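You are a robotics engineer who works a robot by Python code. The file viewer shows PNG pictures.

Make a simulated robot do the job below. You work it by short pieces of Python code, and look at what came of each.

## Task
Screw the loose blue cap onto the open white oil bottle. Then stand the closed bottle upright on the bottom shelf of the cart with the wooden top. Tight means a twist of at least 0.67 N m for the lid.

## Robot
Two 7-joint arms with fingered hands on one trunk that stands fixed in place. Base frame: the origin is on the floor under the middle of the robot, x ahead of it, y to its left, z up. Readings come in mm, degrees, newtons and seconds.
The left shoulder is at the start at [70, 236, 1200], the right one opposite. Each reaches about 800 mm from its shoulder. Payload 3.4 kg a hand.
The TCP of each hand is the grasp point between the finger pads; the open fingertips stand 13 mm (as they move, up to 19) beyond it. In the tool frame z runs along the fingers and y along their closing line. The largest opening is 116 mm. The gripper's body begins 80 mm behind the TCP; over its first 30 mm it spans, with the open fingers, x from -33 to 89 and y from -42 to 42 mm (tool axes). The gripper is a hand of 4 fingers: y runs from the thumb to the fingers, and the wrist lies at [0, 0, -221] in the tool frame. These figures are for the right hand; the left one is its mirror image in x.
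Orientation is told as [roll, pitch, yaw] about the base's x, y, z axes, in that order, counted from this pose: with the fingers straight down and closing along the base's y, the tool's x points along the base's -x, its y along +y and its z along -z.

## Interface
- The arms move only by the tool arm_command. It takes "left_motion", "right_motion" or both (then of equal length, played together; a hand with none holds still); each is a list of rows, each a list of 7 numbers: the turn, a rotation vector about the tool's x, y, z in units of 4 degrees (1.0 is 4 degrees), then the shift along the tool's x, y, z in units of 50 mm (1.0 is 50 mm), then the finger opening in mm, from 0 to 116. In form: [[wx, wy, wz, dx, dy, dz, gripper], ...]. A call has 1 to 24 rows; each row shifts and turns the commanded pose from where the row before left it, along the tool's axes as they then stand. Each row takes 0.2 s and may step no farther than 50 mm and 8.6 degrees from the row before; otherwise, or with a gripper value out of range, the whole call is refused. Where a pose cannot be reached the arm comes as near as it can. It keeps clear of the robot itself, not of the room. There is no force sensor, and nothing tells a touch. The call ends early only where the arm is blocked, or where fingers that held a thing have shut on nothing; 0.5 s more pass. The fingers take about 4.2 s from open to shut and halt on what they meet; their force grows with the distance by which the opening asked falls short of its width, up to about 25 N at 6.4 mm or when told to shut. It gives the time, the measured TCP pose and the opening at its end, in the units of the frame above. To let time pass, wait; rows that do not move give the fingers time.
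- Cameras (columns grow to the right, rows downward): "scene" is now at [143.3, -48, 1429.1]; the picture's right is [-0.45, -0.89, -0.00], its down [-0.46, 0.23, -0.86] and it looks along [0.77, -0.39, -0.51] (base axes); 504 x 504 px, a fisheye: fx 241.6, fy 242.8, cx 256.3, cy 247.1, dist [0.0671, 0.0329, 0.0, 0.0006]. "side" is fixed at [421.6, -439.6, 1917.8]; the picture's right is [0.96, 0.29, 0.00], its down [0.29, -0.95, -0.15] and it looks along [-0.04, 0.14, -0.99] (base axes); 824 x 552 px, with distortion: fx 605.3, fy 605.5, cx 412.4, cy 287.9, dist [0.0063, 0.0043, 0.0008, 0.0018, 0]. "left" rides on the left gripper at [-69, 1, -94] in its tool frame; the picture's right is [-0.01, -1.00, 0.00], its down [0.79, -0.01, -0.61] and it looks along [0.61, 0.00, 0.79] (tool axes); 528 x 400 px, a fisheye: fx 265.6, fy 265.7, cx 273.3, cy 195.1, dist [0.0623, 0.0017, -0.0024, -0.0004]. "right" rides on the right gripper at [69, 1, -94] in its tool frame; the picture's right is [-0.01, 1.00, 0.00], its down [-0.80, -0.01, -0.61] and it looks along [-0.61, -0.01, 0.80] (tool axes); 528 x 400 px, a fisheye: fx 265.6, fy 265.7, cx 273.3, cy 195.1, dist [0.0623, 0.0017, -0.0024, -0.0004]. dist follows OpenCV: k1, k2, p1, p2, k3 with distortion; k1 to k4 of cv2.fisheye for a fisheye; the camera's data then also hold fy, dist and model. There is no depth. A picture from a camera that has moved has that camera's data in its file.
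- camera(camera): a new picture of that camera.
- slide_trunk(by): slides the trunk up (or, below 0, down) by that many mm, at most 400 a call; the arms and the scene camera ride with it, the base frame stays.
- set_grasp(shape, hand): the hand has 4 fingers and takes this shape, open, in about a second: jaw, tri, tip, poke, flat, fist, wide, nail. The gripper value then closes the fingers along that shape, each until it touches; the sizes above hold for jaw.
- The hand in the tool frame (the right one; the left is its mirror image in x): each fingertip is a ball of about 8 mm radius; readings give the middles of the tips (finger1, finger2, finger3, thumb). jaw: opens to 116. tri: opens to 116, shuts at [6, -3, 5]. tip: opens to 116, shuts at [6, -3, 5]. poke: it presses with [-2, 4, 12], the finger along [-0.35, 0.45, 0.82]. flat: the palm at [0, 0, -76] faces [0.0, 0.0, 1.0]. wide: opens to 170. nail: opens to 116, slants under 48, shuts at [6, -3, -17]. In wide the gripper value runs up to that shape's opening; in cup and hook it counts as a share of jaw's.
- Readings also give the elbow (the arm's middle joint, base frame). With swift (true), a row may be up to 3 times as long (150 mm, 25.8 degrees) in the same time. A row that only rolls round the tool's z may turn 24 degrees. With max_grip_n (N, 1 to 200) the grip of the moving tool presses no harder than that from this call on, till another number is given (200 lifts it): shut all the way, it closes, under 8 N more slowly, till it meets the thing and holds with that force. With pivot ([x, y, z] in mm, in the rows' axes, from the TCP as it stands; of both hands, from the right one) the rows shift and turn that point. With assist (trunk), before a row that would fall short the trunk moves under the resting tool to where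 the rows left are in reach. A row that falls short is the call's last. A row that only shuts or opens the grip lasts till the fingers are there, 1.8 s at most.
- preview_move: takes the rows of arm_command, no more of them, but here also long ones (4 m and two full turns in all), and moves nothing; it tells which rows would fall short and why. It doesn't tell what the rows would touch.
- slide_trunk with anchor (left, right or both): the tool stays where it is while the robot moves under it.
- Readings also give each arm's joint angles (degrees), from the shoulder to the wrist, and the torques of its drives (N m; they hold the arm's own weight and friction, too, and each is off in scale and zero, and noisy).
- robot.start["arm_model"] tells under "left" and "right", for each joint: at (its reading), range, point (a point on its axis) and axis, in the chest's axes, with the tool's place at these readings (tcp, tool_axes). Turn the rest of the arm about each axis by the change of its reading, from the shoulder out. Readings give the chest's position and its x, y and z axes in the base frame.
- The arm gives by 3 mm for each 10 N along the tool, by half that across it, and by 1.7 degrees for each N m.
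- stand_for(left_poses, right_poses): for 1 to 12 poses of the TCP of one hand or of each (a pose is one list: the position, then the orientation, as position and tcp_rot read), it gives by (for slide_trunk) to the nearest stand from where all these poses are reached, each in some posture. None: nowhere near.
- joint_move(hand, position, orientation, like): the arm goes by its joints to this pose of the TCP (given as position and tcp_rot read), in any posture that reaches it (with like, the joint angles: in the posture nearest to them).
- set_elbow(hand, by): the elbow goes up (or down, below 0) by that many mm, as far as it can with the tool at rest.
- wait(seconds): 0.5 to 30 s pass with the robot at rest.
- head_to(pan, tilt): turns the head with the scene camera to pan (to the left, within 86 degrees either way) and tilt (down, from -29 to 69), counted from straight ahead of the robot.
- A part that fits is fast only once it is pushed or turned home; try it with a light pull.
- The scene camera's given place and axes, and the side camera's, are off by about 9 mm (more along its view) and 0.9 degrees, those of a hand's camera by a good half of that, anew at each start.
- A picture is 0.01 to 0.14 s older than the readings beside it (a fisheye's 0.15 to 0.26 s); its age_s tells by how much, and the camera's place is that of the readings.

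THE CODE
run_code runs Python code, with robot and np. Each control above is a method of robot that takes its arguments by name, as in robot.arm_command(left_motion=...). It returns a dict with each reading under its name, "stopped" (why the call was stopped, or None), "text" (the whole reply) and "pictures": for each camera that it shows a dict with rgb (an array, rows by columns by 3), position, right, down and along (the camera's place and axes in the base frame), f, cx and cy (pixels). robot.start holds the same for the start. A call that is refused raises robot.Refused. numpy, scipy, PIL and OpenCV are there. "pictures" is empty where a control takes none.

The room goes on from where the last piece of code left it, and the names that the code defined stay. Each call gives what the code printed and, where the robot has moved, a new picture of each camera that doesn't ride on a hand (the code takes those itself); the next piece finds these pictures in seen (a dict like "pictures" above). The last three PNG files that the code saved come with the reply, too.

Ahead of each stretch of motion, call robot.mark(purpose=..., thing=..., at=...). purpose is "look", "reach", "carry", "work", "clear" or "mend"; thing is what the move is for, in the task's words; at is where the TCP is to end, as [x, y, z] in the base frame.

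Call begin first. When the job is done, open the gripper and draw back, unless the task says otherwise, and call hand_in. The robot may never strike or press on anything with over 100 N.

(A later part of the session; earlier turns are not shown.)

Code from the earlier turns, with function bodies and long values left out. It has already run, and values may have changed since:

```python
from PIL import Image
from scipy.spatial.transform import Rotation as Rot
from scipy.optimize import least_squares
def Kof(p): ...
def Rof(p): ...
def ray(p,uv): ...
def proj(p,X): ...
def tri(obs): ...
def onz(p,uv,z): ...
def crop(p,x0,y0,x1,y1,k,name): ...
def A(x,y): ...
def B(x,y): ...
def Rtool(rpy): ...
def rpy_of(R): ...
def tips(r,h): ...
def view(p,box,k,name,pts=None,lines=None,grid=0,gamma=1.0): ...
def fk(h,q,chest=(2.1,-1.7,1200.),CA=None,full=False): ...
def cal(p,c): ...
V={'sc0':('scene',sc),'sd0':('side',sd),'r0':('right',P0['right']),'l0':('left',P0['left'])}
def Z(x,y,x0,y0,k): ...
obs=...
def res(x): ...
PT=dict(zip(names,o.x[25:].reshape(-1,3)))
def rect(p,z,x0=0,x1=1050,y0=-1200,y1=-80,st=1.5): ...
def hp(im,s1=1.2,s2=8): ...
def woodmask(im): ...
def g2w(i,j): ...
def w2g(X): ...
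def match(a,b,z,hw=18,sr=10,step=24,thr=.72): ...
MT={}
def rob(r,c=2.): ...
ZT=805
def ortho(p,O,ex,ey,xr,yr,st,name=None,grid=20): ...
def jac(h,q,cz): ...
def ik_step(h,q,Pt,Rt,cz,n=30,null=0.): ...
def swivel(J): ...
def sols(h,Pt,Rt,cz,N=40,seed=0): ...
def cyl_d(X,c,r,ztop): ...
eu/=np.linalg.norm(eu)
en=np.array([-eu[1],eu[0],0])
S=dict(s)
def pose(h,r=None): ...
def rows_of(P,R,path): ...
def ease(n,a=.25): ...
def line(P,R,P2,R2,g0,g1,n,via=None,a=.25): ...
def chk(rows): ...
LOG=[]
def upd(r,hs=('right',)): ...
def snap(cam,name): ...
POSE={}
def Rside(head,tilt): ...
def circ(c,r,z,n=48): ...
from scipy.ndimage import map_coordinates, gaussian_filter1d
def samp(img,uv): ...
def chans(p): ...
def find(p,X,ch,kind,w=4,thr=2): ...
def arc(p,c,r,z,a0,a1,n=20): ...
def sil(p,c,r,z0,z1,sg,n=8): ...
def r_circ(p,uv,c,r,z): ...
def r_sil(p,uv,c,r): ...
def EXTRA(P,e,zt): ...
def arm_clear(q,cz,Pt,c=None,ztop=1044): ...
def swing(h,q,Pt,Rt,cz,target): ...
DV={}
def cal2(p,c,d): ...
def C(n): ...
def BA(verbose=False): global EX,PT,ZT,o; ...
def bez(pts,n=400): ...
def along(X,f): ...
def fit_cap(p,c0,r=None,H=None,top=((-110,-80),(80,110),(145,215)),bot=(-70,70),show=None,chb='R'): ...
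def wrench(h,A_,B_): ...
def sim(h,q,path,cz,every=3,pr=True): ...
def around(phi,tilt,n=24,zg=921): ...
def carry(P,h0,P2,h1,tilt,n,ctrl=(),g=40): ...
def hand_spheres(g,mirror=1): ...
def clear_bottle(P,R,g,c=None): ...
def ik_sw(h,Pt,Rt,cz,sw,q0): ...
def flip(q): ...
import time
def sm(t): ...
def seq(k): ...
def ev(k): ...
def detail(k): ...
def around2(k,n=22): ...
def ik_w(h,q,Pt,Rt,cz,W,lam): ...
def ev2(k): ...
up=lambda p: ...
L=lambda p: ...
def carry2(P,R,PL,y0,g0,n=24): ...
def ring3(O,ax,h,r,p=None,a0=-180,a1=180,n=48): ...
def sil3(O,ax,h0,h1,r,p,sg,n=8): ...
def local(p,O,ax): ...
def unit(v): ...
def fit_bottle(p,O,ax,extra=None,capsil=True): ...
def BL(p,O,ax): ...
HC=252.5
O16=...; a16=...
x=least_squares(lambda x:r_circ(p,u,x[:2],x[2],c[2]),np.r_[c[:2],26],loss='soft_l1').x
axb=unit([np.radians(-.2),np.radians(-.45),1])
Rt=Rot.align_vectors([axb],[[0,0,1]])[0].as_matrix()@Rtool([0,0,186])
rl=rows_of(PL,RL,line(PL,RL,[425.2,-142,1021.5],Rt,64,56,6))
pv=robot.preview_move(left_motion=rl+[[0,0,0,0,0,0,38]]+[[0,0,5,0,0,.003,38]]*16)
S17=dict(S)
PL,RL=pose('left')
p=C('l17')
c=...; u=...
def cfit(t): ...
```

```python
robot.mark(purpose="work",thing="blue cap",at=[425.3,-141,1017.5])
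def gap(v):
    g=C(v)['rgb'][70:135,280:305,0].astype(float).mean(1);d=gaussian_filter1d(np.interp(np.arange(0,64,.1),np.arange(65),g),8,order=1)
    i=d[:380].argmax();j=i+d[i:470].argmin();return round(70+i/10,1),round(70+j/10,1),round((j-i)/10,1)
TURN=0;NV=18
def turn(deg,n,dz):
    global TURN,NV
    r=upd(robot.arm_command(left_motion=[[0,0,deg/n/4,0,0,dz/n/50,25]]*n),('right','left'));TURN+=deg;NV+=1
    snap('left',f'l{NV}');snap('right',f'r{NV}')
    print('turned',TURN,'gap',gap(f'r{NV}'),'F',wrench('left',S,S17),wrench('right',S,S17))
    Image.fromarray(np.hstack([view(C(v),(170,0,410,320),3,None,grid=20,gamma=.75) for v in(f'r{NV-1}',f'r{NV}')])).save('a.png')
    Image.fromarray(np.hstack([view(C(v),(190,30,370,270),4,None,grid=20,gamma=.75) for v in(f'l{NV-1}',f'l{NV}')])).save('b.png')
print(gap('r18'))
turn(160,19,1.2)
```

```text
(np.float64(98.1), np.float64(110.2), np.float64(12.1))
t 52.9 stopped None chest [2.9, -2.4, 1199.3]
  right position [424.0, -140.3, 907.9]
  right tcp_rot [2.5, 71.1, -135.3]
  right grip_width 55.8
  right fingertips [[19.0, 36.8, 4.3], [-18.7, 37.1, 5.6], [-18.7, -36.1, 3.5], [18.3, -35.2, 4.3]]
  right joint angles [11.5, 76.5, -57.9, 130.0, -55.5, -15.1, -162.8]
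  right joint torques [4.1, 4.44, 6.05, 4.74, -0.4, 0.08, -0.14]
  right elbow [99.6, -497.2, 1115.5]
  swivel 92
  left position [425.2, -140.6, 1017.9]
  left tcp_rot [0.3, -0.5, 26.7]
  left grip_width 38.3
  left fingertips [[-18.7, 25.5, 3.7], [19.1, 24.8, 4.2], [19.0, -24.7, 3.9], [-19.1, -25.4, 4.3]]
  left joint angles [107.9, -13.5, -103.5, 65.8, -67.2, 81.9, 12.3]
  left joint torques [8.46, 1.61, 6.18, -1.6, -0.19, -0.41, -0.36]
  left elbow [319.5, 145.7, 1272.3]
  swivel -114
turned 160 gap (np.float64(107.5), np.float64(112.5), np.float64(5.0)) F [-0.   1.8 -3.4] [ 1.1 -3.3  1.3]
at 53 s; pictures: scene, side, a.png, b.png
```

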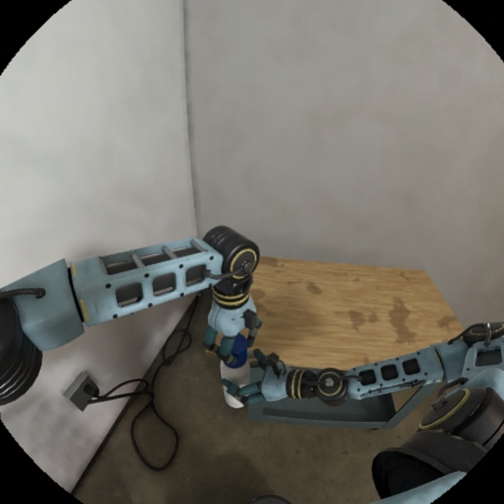

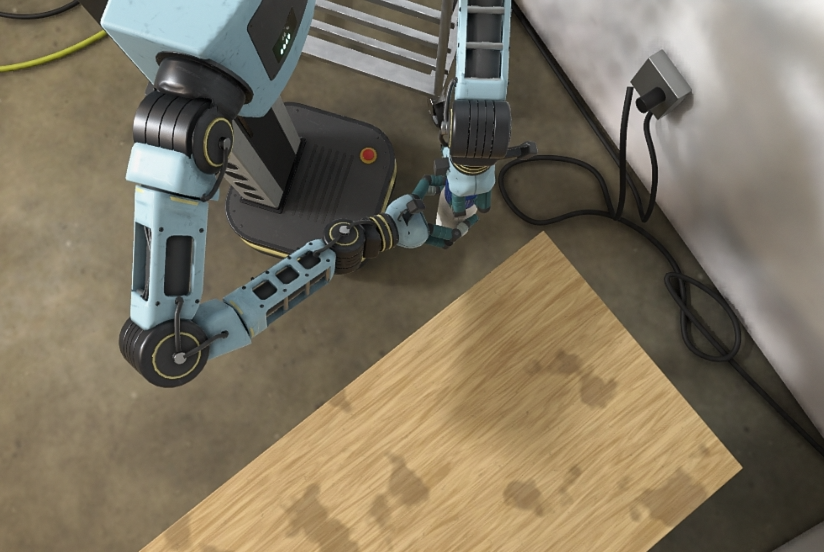

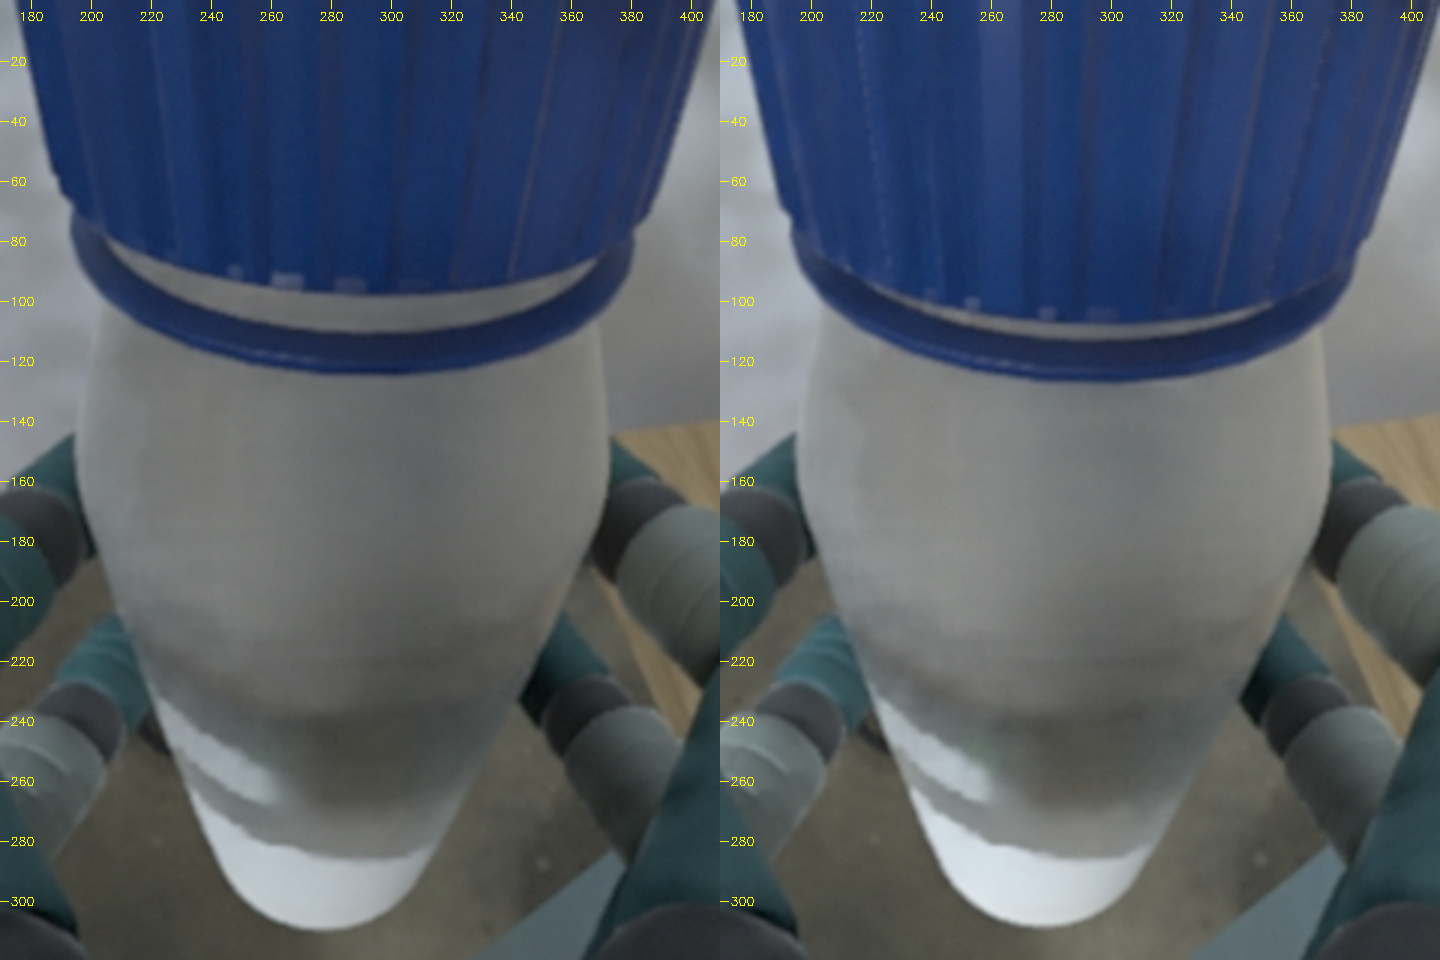

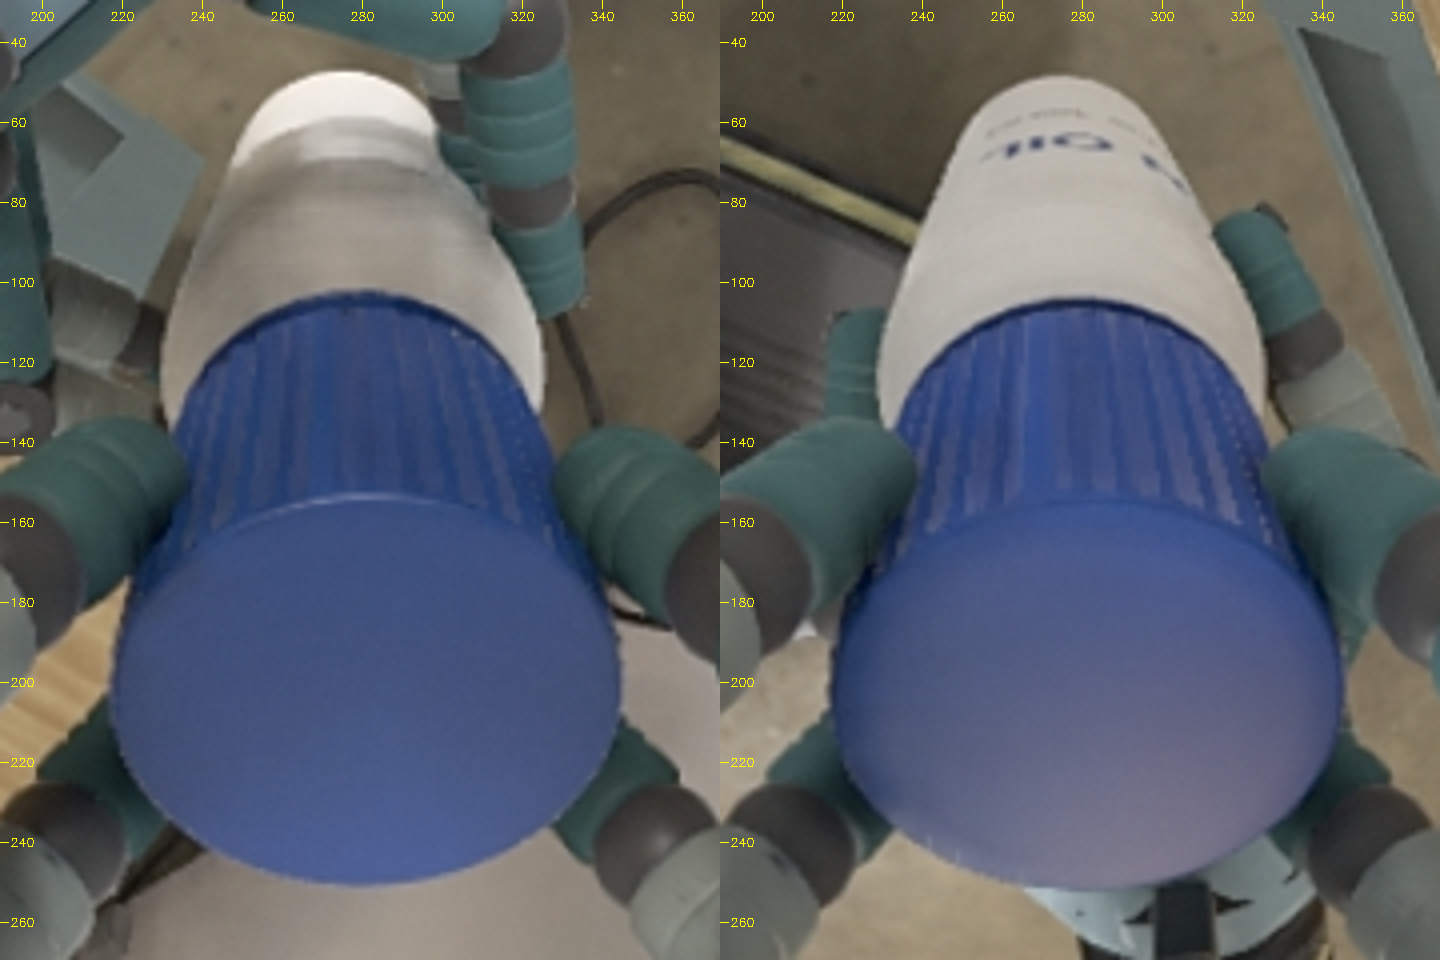

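```python
turn(16,3,.3)
```

```text
t 54.1 stopped None chest [2.9, -2.4, 1199.3]
  right position [423.6, -140.7, 906.8]
  right tcp_rot [2.2, 71.0, -136.4]
  right grip_width 55.8
  right fingertips [[19.0, 36.8, 4.3], [-18.7, 37.1, 5.6], [-18.7, -36.1, 3.5], [18.3, -35.2, 4.3]]
  right joint angles [11.7, 76.7, -58.4, 130.4, -54.4, -16.2, -163.6]
  right joint torques [3.96, 5.76, 4.29, 4.03, -0.4, 1.01, -0.32]
  right elbow [101.6, -495.5, 1118.5]
  swivel 92
  left position [424.9, -141.0, 1018.0]
  left tcp_rot [0.4, -0.5, 11.4]
  left grip_width 37.9
  left fingertips [[-19.1, 25.8, 3.8], [19.2, 24.6, 3.6], [19.0, -24.7, 3.9], [-20.3, -24.7, 3.4]]
  left joint angles [107.0, -13.3, -102.2, 65.9, -68.8, 82.7, -2.5]
  left joint torques [9.09, 2.44, 7.36, -1.62, -0.41, -0.49, -0.92]
  left elbow [319.2, 146.6, 1271.4]
  swivel -113
turned 176 gap (np.float64(106.3), np.float64(111.0), np.float64(4.7)) F [-0.9  2.  -6.2] [ 5.2 -3.3  3.3]
at 54 s; pictures: scene, side, a.png, b.png
```

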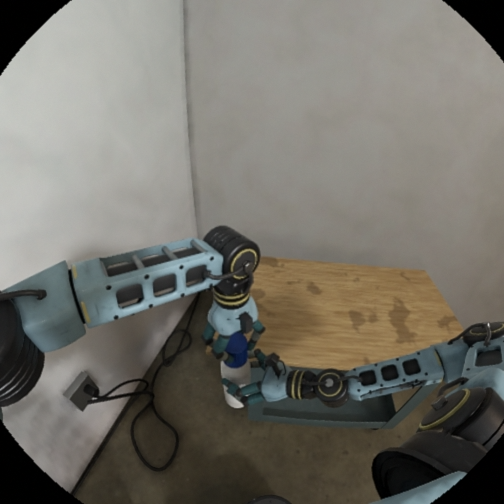

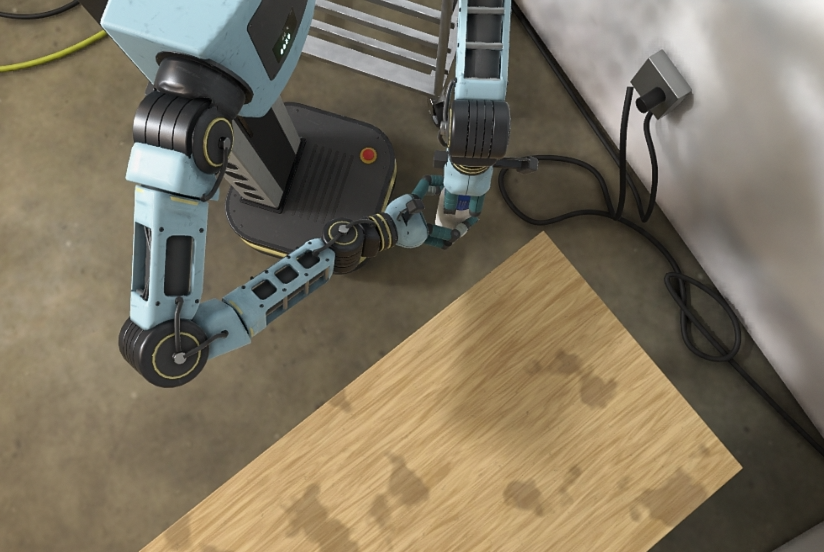

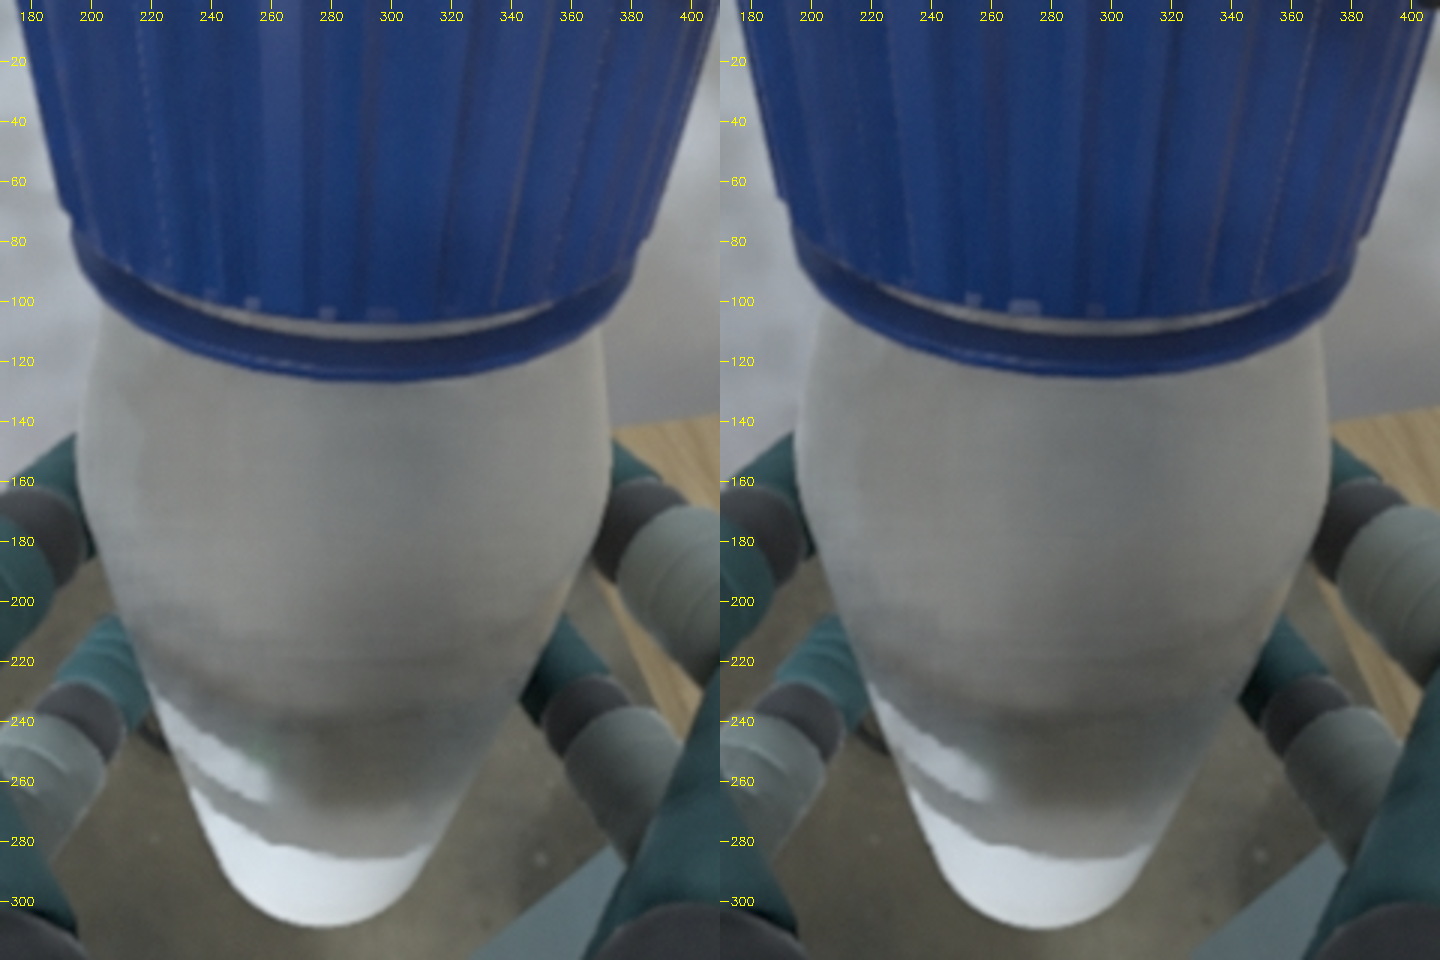

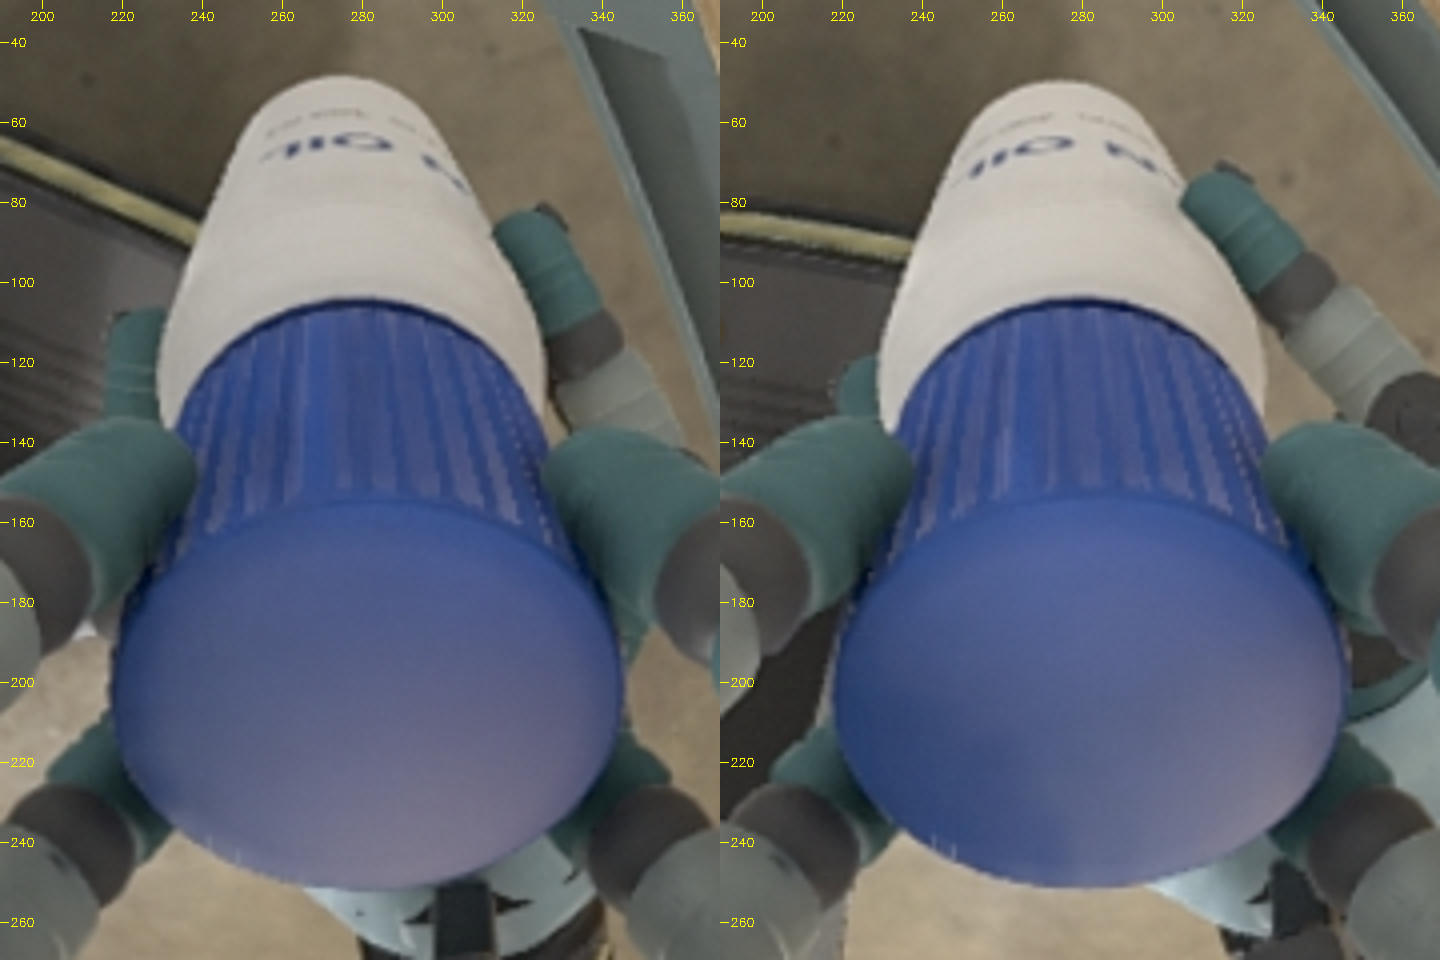

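```python
def dyaw(Ra,Rb): return np.degrees(Rot.from_matrix(Rb@Ra.T).as_rotvec())
for n_,cmd in(('19',160),('20',176)):
    for ref in('17','18'):
        a=dyaw(Rof(V['l'+ref][1]),Rof(V['l'+n_][1]));b=dyaw(pose('left',POSE['l'+ref])[1],pose('left',POSE['l'+n_])[1])
        c_=dyaw(Rof(V['r'+ref][1]),Rof(V['r'+n_][1]));d=dyaw(pose('right',POSE['r'+ref])[1],pose('right',POSE['r'+n_])[1])
        print(n_,ref,'left lag',round(cmd+a[2],2),round(cmd+b[2],2),'right give',c_.round(2),d.round(2))
print([ (l['t'],l['left_joint torques'][6]) for l in LOG])
```

```text
19 17 left lag 0.65 0.61 right give [-0.19  0.13 -0.23] [-0.14  0.14 -0.3 ]
19 18 left lag 0.62 0.51 right give [-0.17  0.17 -0.22] [-0.12  0.16 -0.51]
20 17 left lag 1.17 1.31 right give [-0.16  0.28 -1.03] [-0.14  0.28 -1.12]
20 18 left lag 1.15 1.21 right give [-0.14  0.32 -1.02] [-0.12  0.3  -1.32]
[(5.2, -0.03), (8.2, 0.01), (9.9, -0.01), (11.9, 0.03), (13.8, 0.03), (18.3, 0.06), (20.0, 0.0), (22.3, 0.0), (23.9, 0.01), (25.0, 0.04), (28.6, -0.02), (29.8, -0.02), (35.0, 0.03), (37.2, 0.0), (39.6, 0.04), (44.8, 0.06), (46.4, 0.09), (47.4, 0.04), (52.9, -0.36), (54.1, -0.92)]
at 54 s; pictures: none, as the robot has not moved
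```

```python
turn(7,2,.1)
for ref in('17','18'):
    a=dyaw(Rof(V['l'+ref][1]),Rof(V['l21'][1]));b=dyaw(pose('left',POSE['l'+ref])[1],pose('left')[1])
    c_=dyaw(Rof(V['r'+ref][1]),Rof(V['r21'][1]));d=dyaw(pose('right',POSE['r'+ref])[1],pose('right')[1])
    print('left lag',round((TURN+a[2]+180)%360-180,2),round((TURN+b[2]+180)%360-180,2),'right give',c_.round(2),d.round(2))
```

```text
t 55.2 stopped None chest [3.0, -2.3, 1199.6]
  right position [423.8, -142.5, 907.6]
  right tcp_rot [2.2, 71.0, -136.9]
  right grip_width 55.9
  right fingertips [[19.0, 36.8, 4.3], [-19.3, 37.4, 3.9], [-18.7, -36.1, 3.5], [18.3, -35.2, 4.3]]
  right joint angles [11.8, 76.6, -58.6, 130.4, -54.0, -16.7, -164.0]
  right joint torques [3.94, 5.61, 4.51, 4.58, -0.45, 1.0, -0.44]
  right elbow [98.8, -494.3, 1117.8]
  swivel 92
  left position [425.6, -140.6, 1017.5]
  left tcp_rot [0.3, -0.4, 5.1]
  left grip_width 37.7
  left fingertips [[-19.1, 25.8, 3.8], [18.2, 23.2, 3.9], [19.0, -24.7, 3.9], [-20.3, -24.7, 3.4]]
  left joint angles [107.6, -13.4, -103.2, 65.9, -67.8, 82.0, -9.2]
  left joint torques [9.16, 2.04, 7.08, -1.37, -0.43, -0.37, -1.11]
  left elbow [319.1, 143.9, 1273.0]
  swivel -114
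turned 183 gap (np.float64(104.5), np.float64(109.1), np.float64(4.6)) F [-0.7  1.5 -5.6] [ 6.  -3.1  1.9]
left lag 1.89 1.99 right give [-0.08  0.33 -1.49] [-0.14  0.28 -1.62]
left lag 1.87 1.89 right give [-0.06  0.36 -1.48] [-0.12  0.31 -1.82]
at 55 s; pictures: scene, side, a.png, b.png
```

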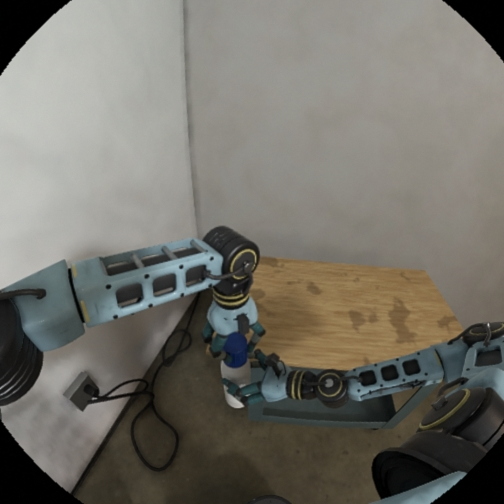

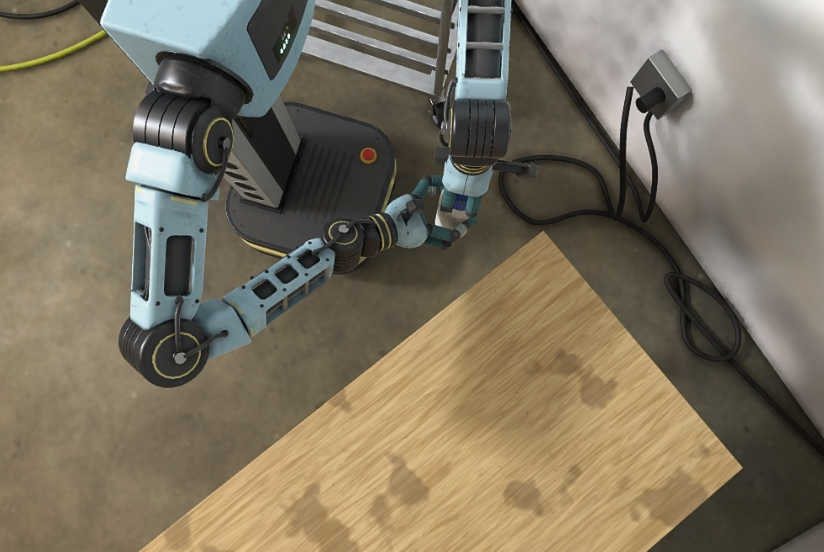

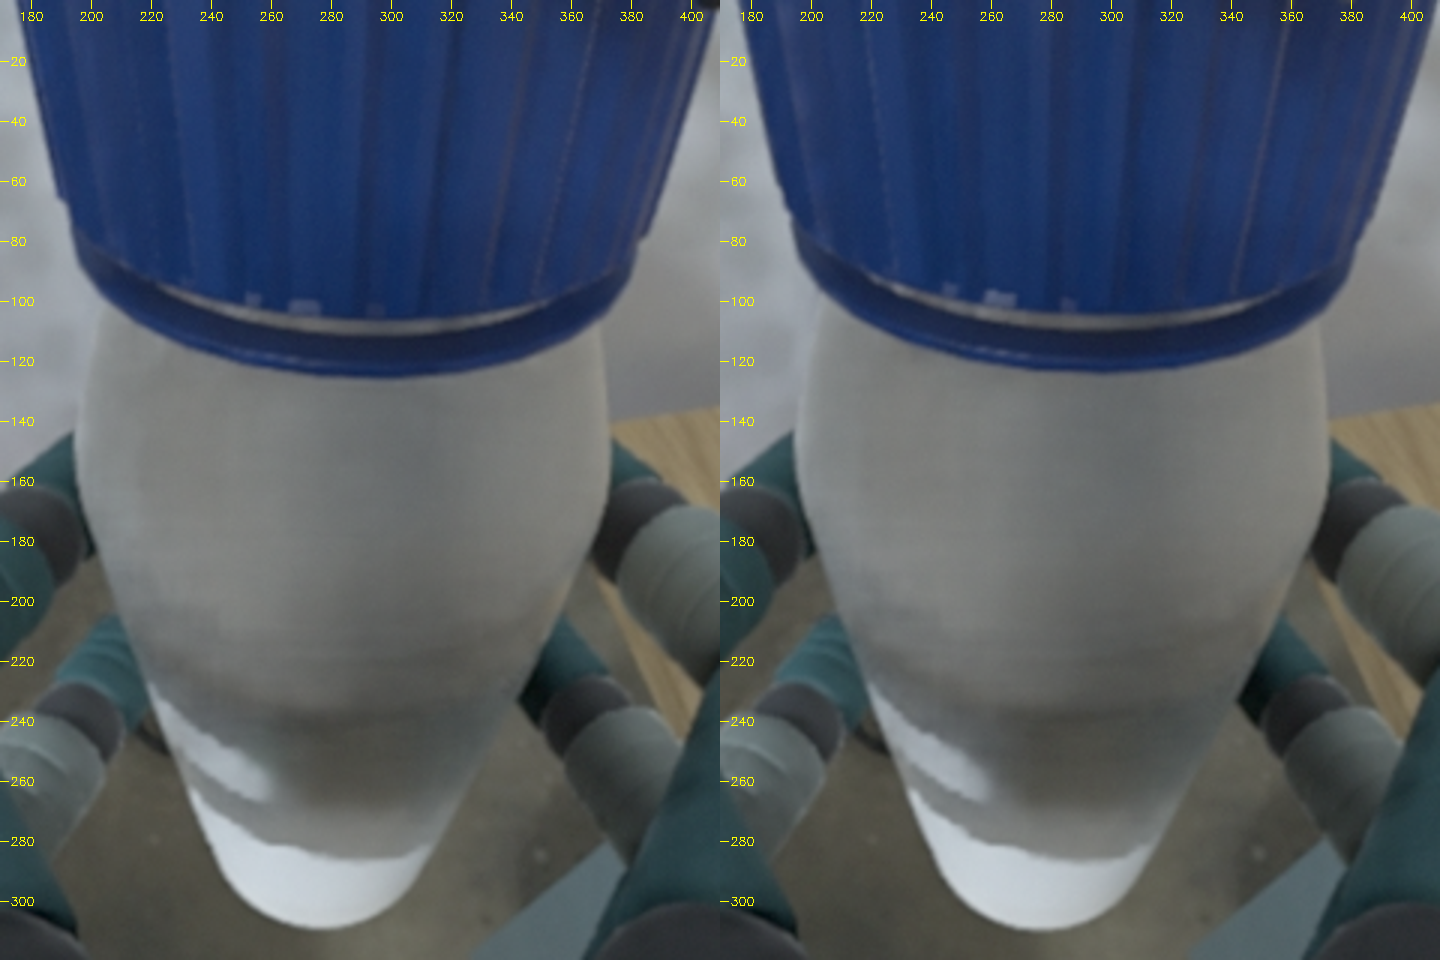

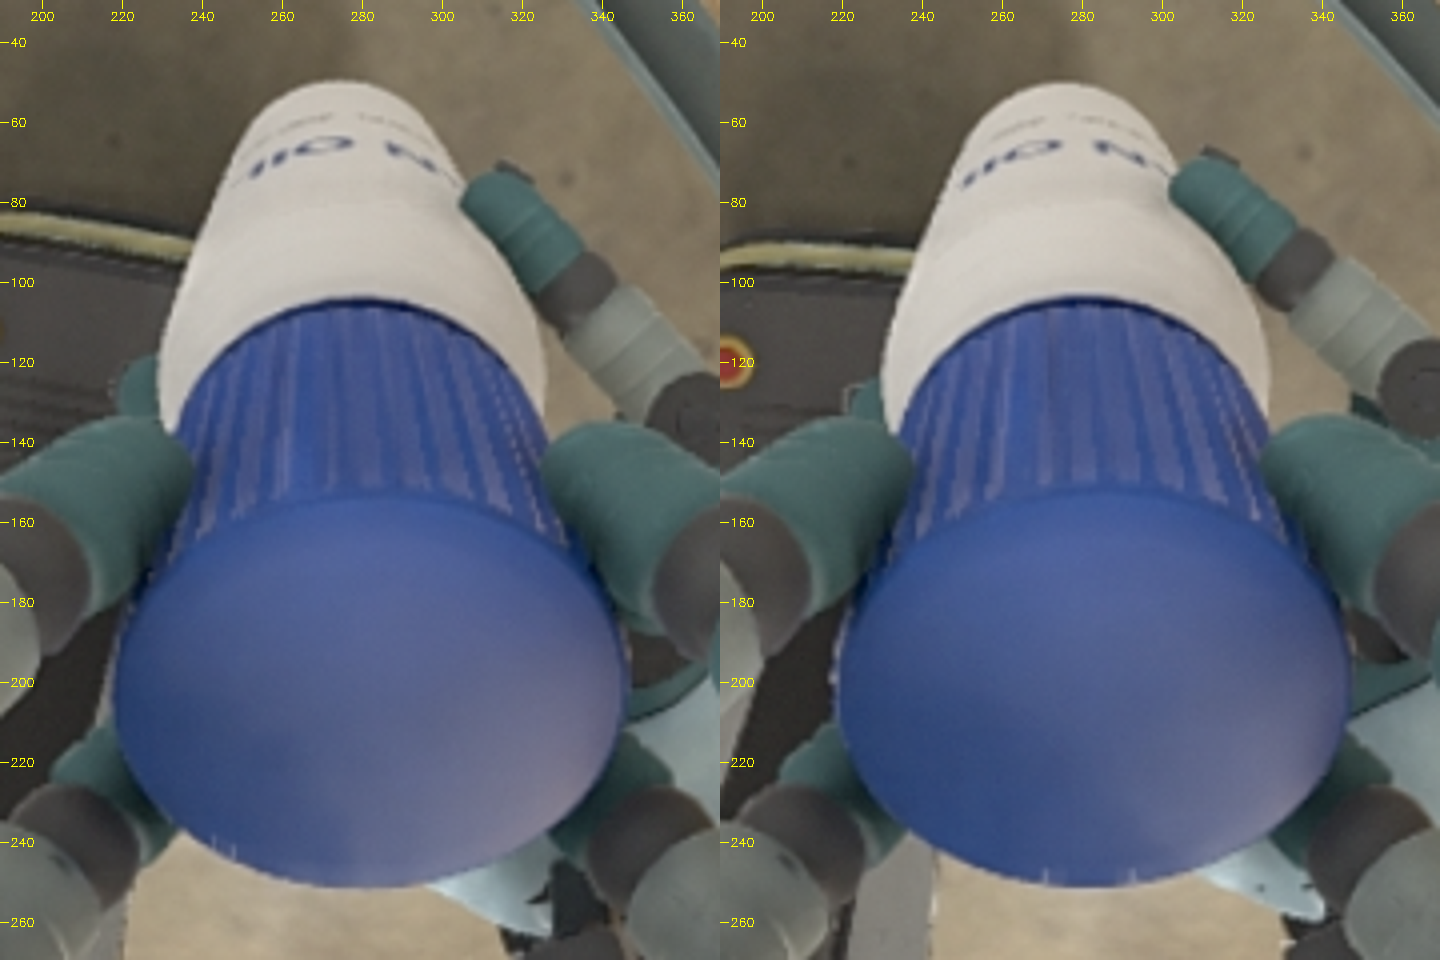

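```python
PL,RL=pose('left')
robot.mark(purpose="clear",thing="blue cap",at=[420,-10,1110])
f=ease(10,.3);Xs=along(bez([PL,PL+[0,0,75],[424,-110,1108],[420,-10,1110]]),f);print(Xs.round())
rl=[[0,0,0,0,0,0,60]]+rows_of(PL,RL,[(X,RL,min(76,60+4*i)) for i,X in enumerate(Xs)]);chk(rl)
pv=robot.preview_move(left_motion=rl);print(pv['text'])
if 'every row' in pv['text']:
    r=upd(robot.arm_command(left_motion=rl),('right','left'));S22=dict(S)
    snap('right','r22');snap('scene','sc22');snap('side','sd22');snap('left','l22');print(gap('r22'))
    P2,R2=pose('right');O22,a22=fit_bottle(C('r22'),O16,a16)
    print('base in tool',(R2.T@(O22-P2)).round(1),'axis',(R2.T@a22).round(4))
    view(C('r22'),(0,0,528,400),2,'a.png',None,BL(C('r22'),O22,a22),grid=20,gamma=.75)
```

```text
[[ 426. -141. 1022.]
 [ 426. -140. 1035.]
 [ 425. -136. 1057.]
 [ 425. -124. 1081.]
 [ 424. -102. 1097.]
 [ 423.  -77. 1104.]
 [ 422.  -50. 1108.]
 [ 421.  -28. 1109.]
 [ 420.  -14. 1110.]
 [ 420.  -10. 1110.]]
11 rows; max turn 0.0 max step 26.8575656495383
every row is in reach
left fingertips at the last pose, as now bent (base frame): [[441.0, 16.0, 1108.0], [403.0, 11.0, 1107.0], [406.0, -37.0, 1107.0], [444.0, -35.0, 1108.0]]
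t 58.8 stopped None chest [4.2, -3.0, 1201.2]
  right position [424.9, -139.6, 908.0]
  right tcp_rot [3.0, 71.0, -134.5]
  right grip_width 55.8
  right fingertips [[19.0, 36.8, 4.3], [-19.3, 37.4, 3.9], [-18.7, -36.1, 3.5], [18.3, -35.2, 4.3]]
  right joint angles [11.3, 76.4, -57.6, 129.7, -56.3, -14.6, -162.2]
  right joint torques [5.08, 5.72, 6.69, 4.47, -0.2, -0.72, -0.09]
  right elbow [101.2, -495.4, 1116.4]
  swivel 92
  left position [422.6, -11.3, 1111.9]
  left tcp_rot [0.3, -0.5, 3.2]
  left grip_width 75.4
  left fingertips [[-18.8, 46.0, 5.1], [18.7, 46.5, 5.2], [19.6, -45.9, 5.1], [-19.7, -45.9, 4.4]]
  left joint angles [116.9, 14.4, -96.4, 90.8, -64.7, 90.4, -11.9]
  left joint torques [7.95, 1.69, 6.14, -1.66, 0.0, -0.03, 0.03]
  left elbow [314.6, 278.1, 1320.3]
  swivel -110
(np.float64(105.4), np.float64(110.2), np.float64(4.8))
fit [ 426.6 -139.1  779.7] tilt [ 0.08 -0.16] rms 0.18
base in tool [-120.8   -1.4   43.3] axis [ 0.9452  0.02   -0.326 ]
at 59 s; pictures: scene, side, a.png
```

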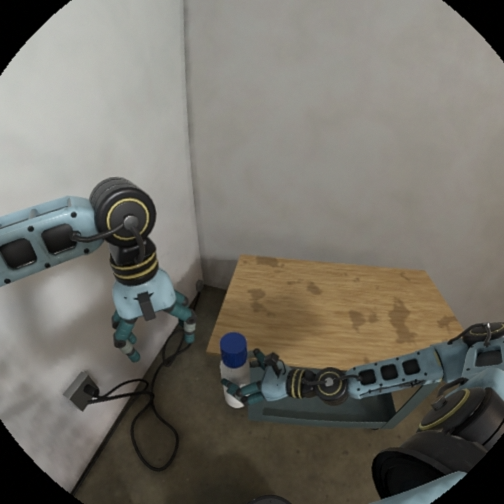

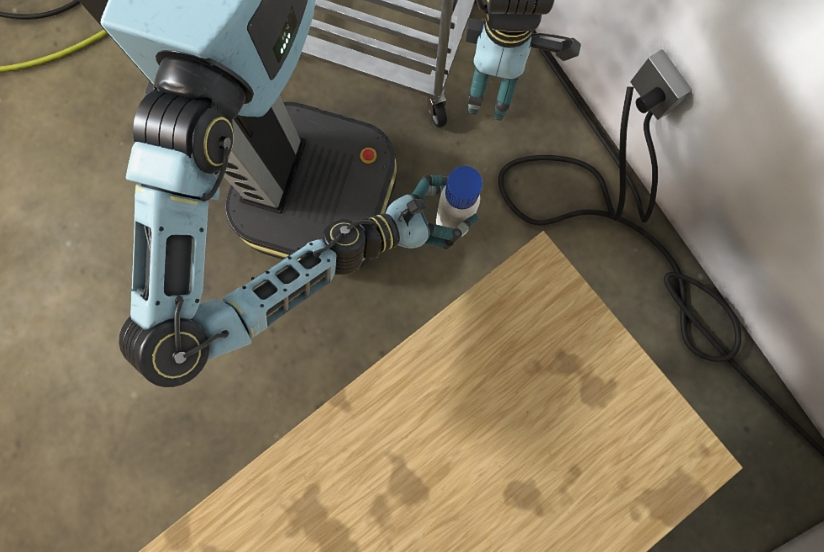

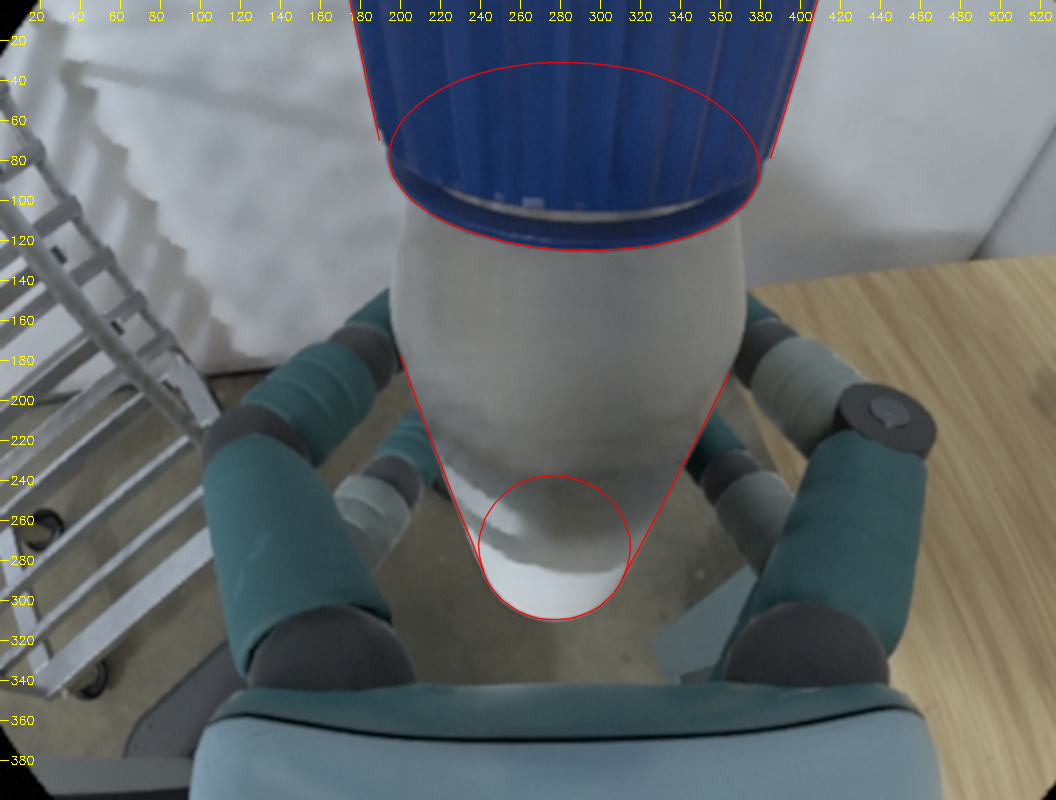

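```python
def seg(a,b,n=30): return np.linspace(np.array(a,float),np.array(b,float),n)
Ls=[seg([262,408,100],[262,408,1700]),seg([-250,410,100],[-250,410,1700])]+[seg([262,408,z],[-250,410,z]) for z in(130,900,1300)]
view(C('l22'),(0,0,528,400),2,'a.png',None,Ls,grid=40)
view(C('l0'),(0,0,528,400),2,'b.png',None,Ls,grid=40)
view(C('r22'),(0,0,528,400),2,'c.png',None,Ls,grid=40)
J=jac('right',S['right_joint angles'],1200)[2];print((J@en).round(),PT['c1']@en)
P,R=pose('right');sp=hand_spheres(56);print(((P+sp[:,:3]@R.T)@en+sp[:,3]).max())
```

```text
[154. 192. 241. 367. 385. 378. 390.] 551.7900385927811
492.02920652860644
at 59 s; pictures: a.png, b.png, c.png
```

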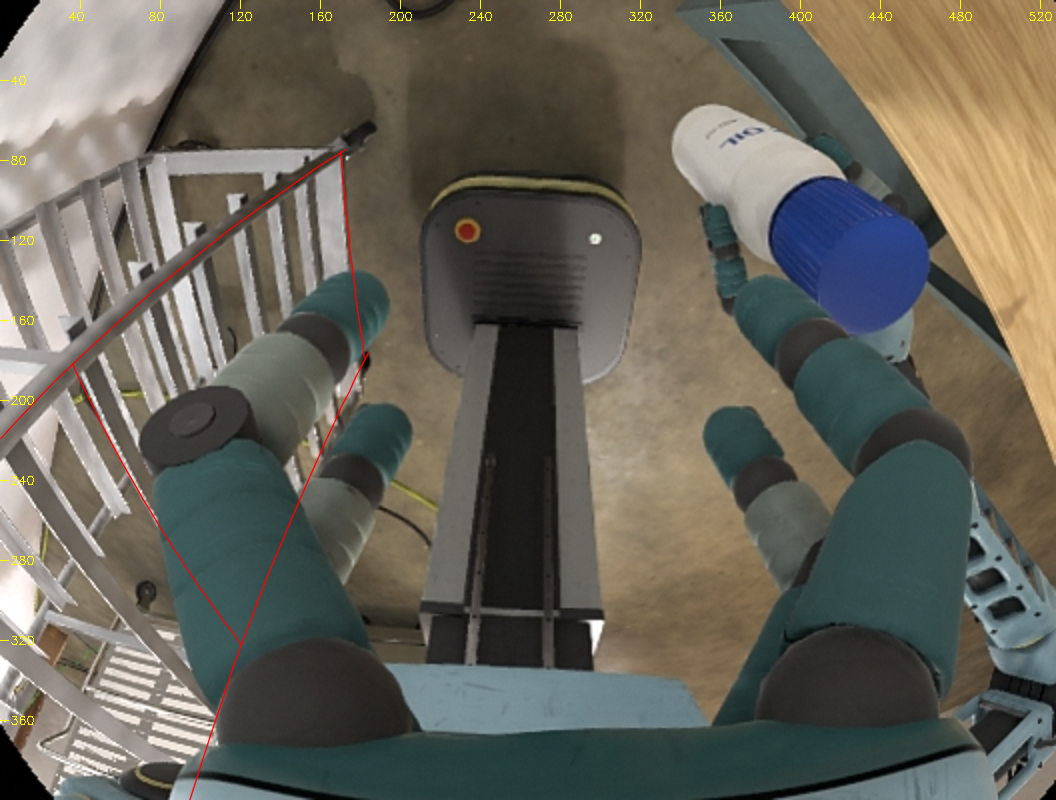

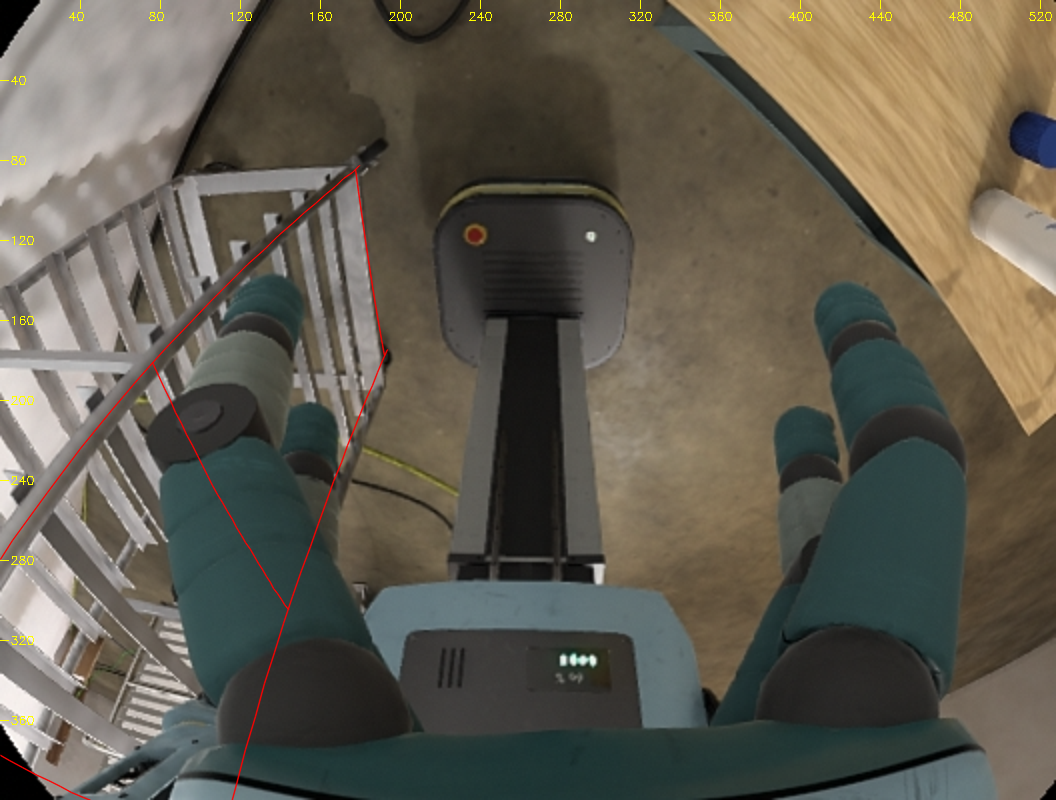

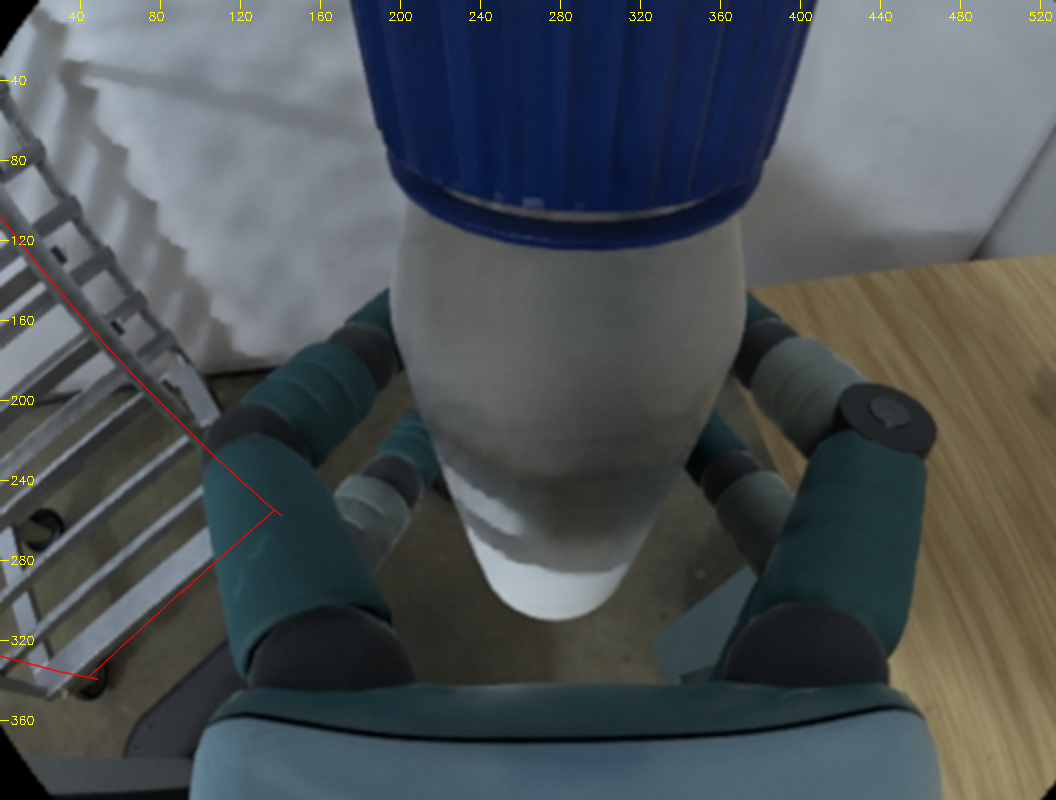

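```python
robot.mark(purpose="carry",thing="closed white oil bottle",at=(en*720+eu*150+[0,0,270]).round().tolist())
r=upd(robot.slide_trunk(by=-400),('right','left'));S23=dict(S)
time.sleep(.5)
snap('right','r23');snap('scene','sc23');snap('side','sd23');snap('left','l23')
view(C('sc23'),(170,150,504,450),4,'a.png',None,None,grid=20,gamma=.7)
view(C('l23'),(260,0,528,400),3,'b.png',None,None,grid=20,gamma=.7)
view(C('r23'),(200,0,528,400),3,'c.png',None,None,grid=20,gamma=.7)
```

```text
t 64.5 stopped None chest [2.5, -1.6, 799.8]
  right position [423.3, -139.1, 508.1]
  right tcp_rot [3.0, 71.0, -134.5]
  right grip_width 55.9
  right fingertips [[19.0, 36.8, 4.3], [-19.3, 37.4, 3.9], [-18.7, -36.1, 3.5], [17.4, -35.3, 4.0]]
  right joint angles [10.7, 76.4, -56.8, 129.9, -55.6, -14.4, -162.9]
  right joint torques [4.61, 5.16, 6.81, 4.01, -0.24, -0.67, -0.06]
  right elbow [102.2, -497.2, 715.3]
  swivel 92
  left position [422.3, -11.0, 712.6]
  left tcp_rot [0.3, -0.5, 3.2]
  left grip_width 75.4
  left fingertips [[-18.8, 46.0, 5.1], [18.7, 46.5, 5.2], [19.6, -45.9, 5.1], [-19.7, -45.9, 4.4]]
  left joint angles [117.3, 14.2, -96.8, 90.5, -64.3, 90.2, -12.2]
  left joint torques [7.96, 1.15, 6.15, -1.61, -0.08, -0.13, 0.01]
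  left elbow [314.9, 278.0, 918.1]
  swivel -110
at 65 s; pictures: scene, side, a.png, b.png, c.png
```

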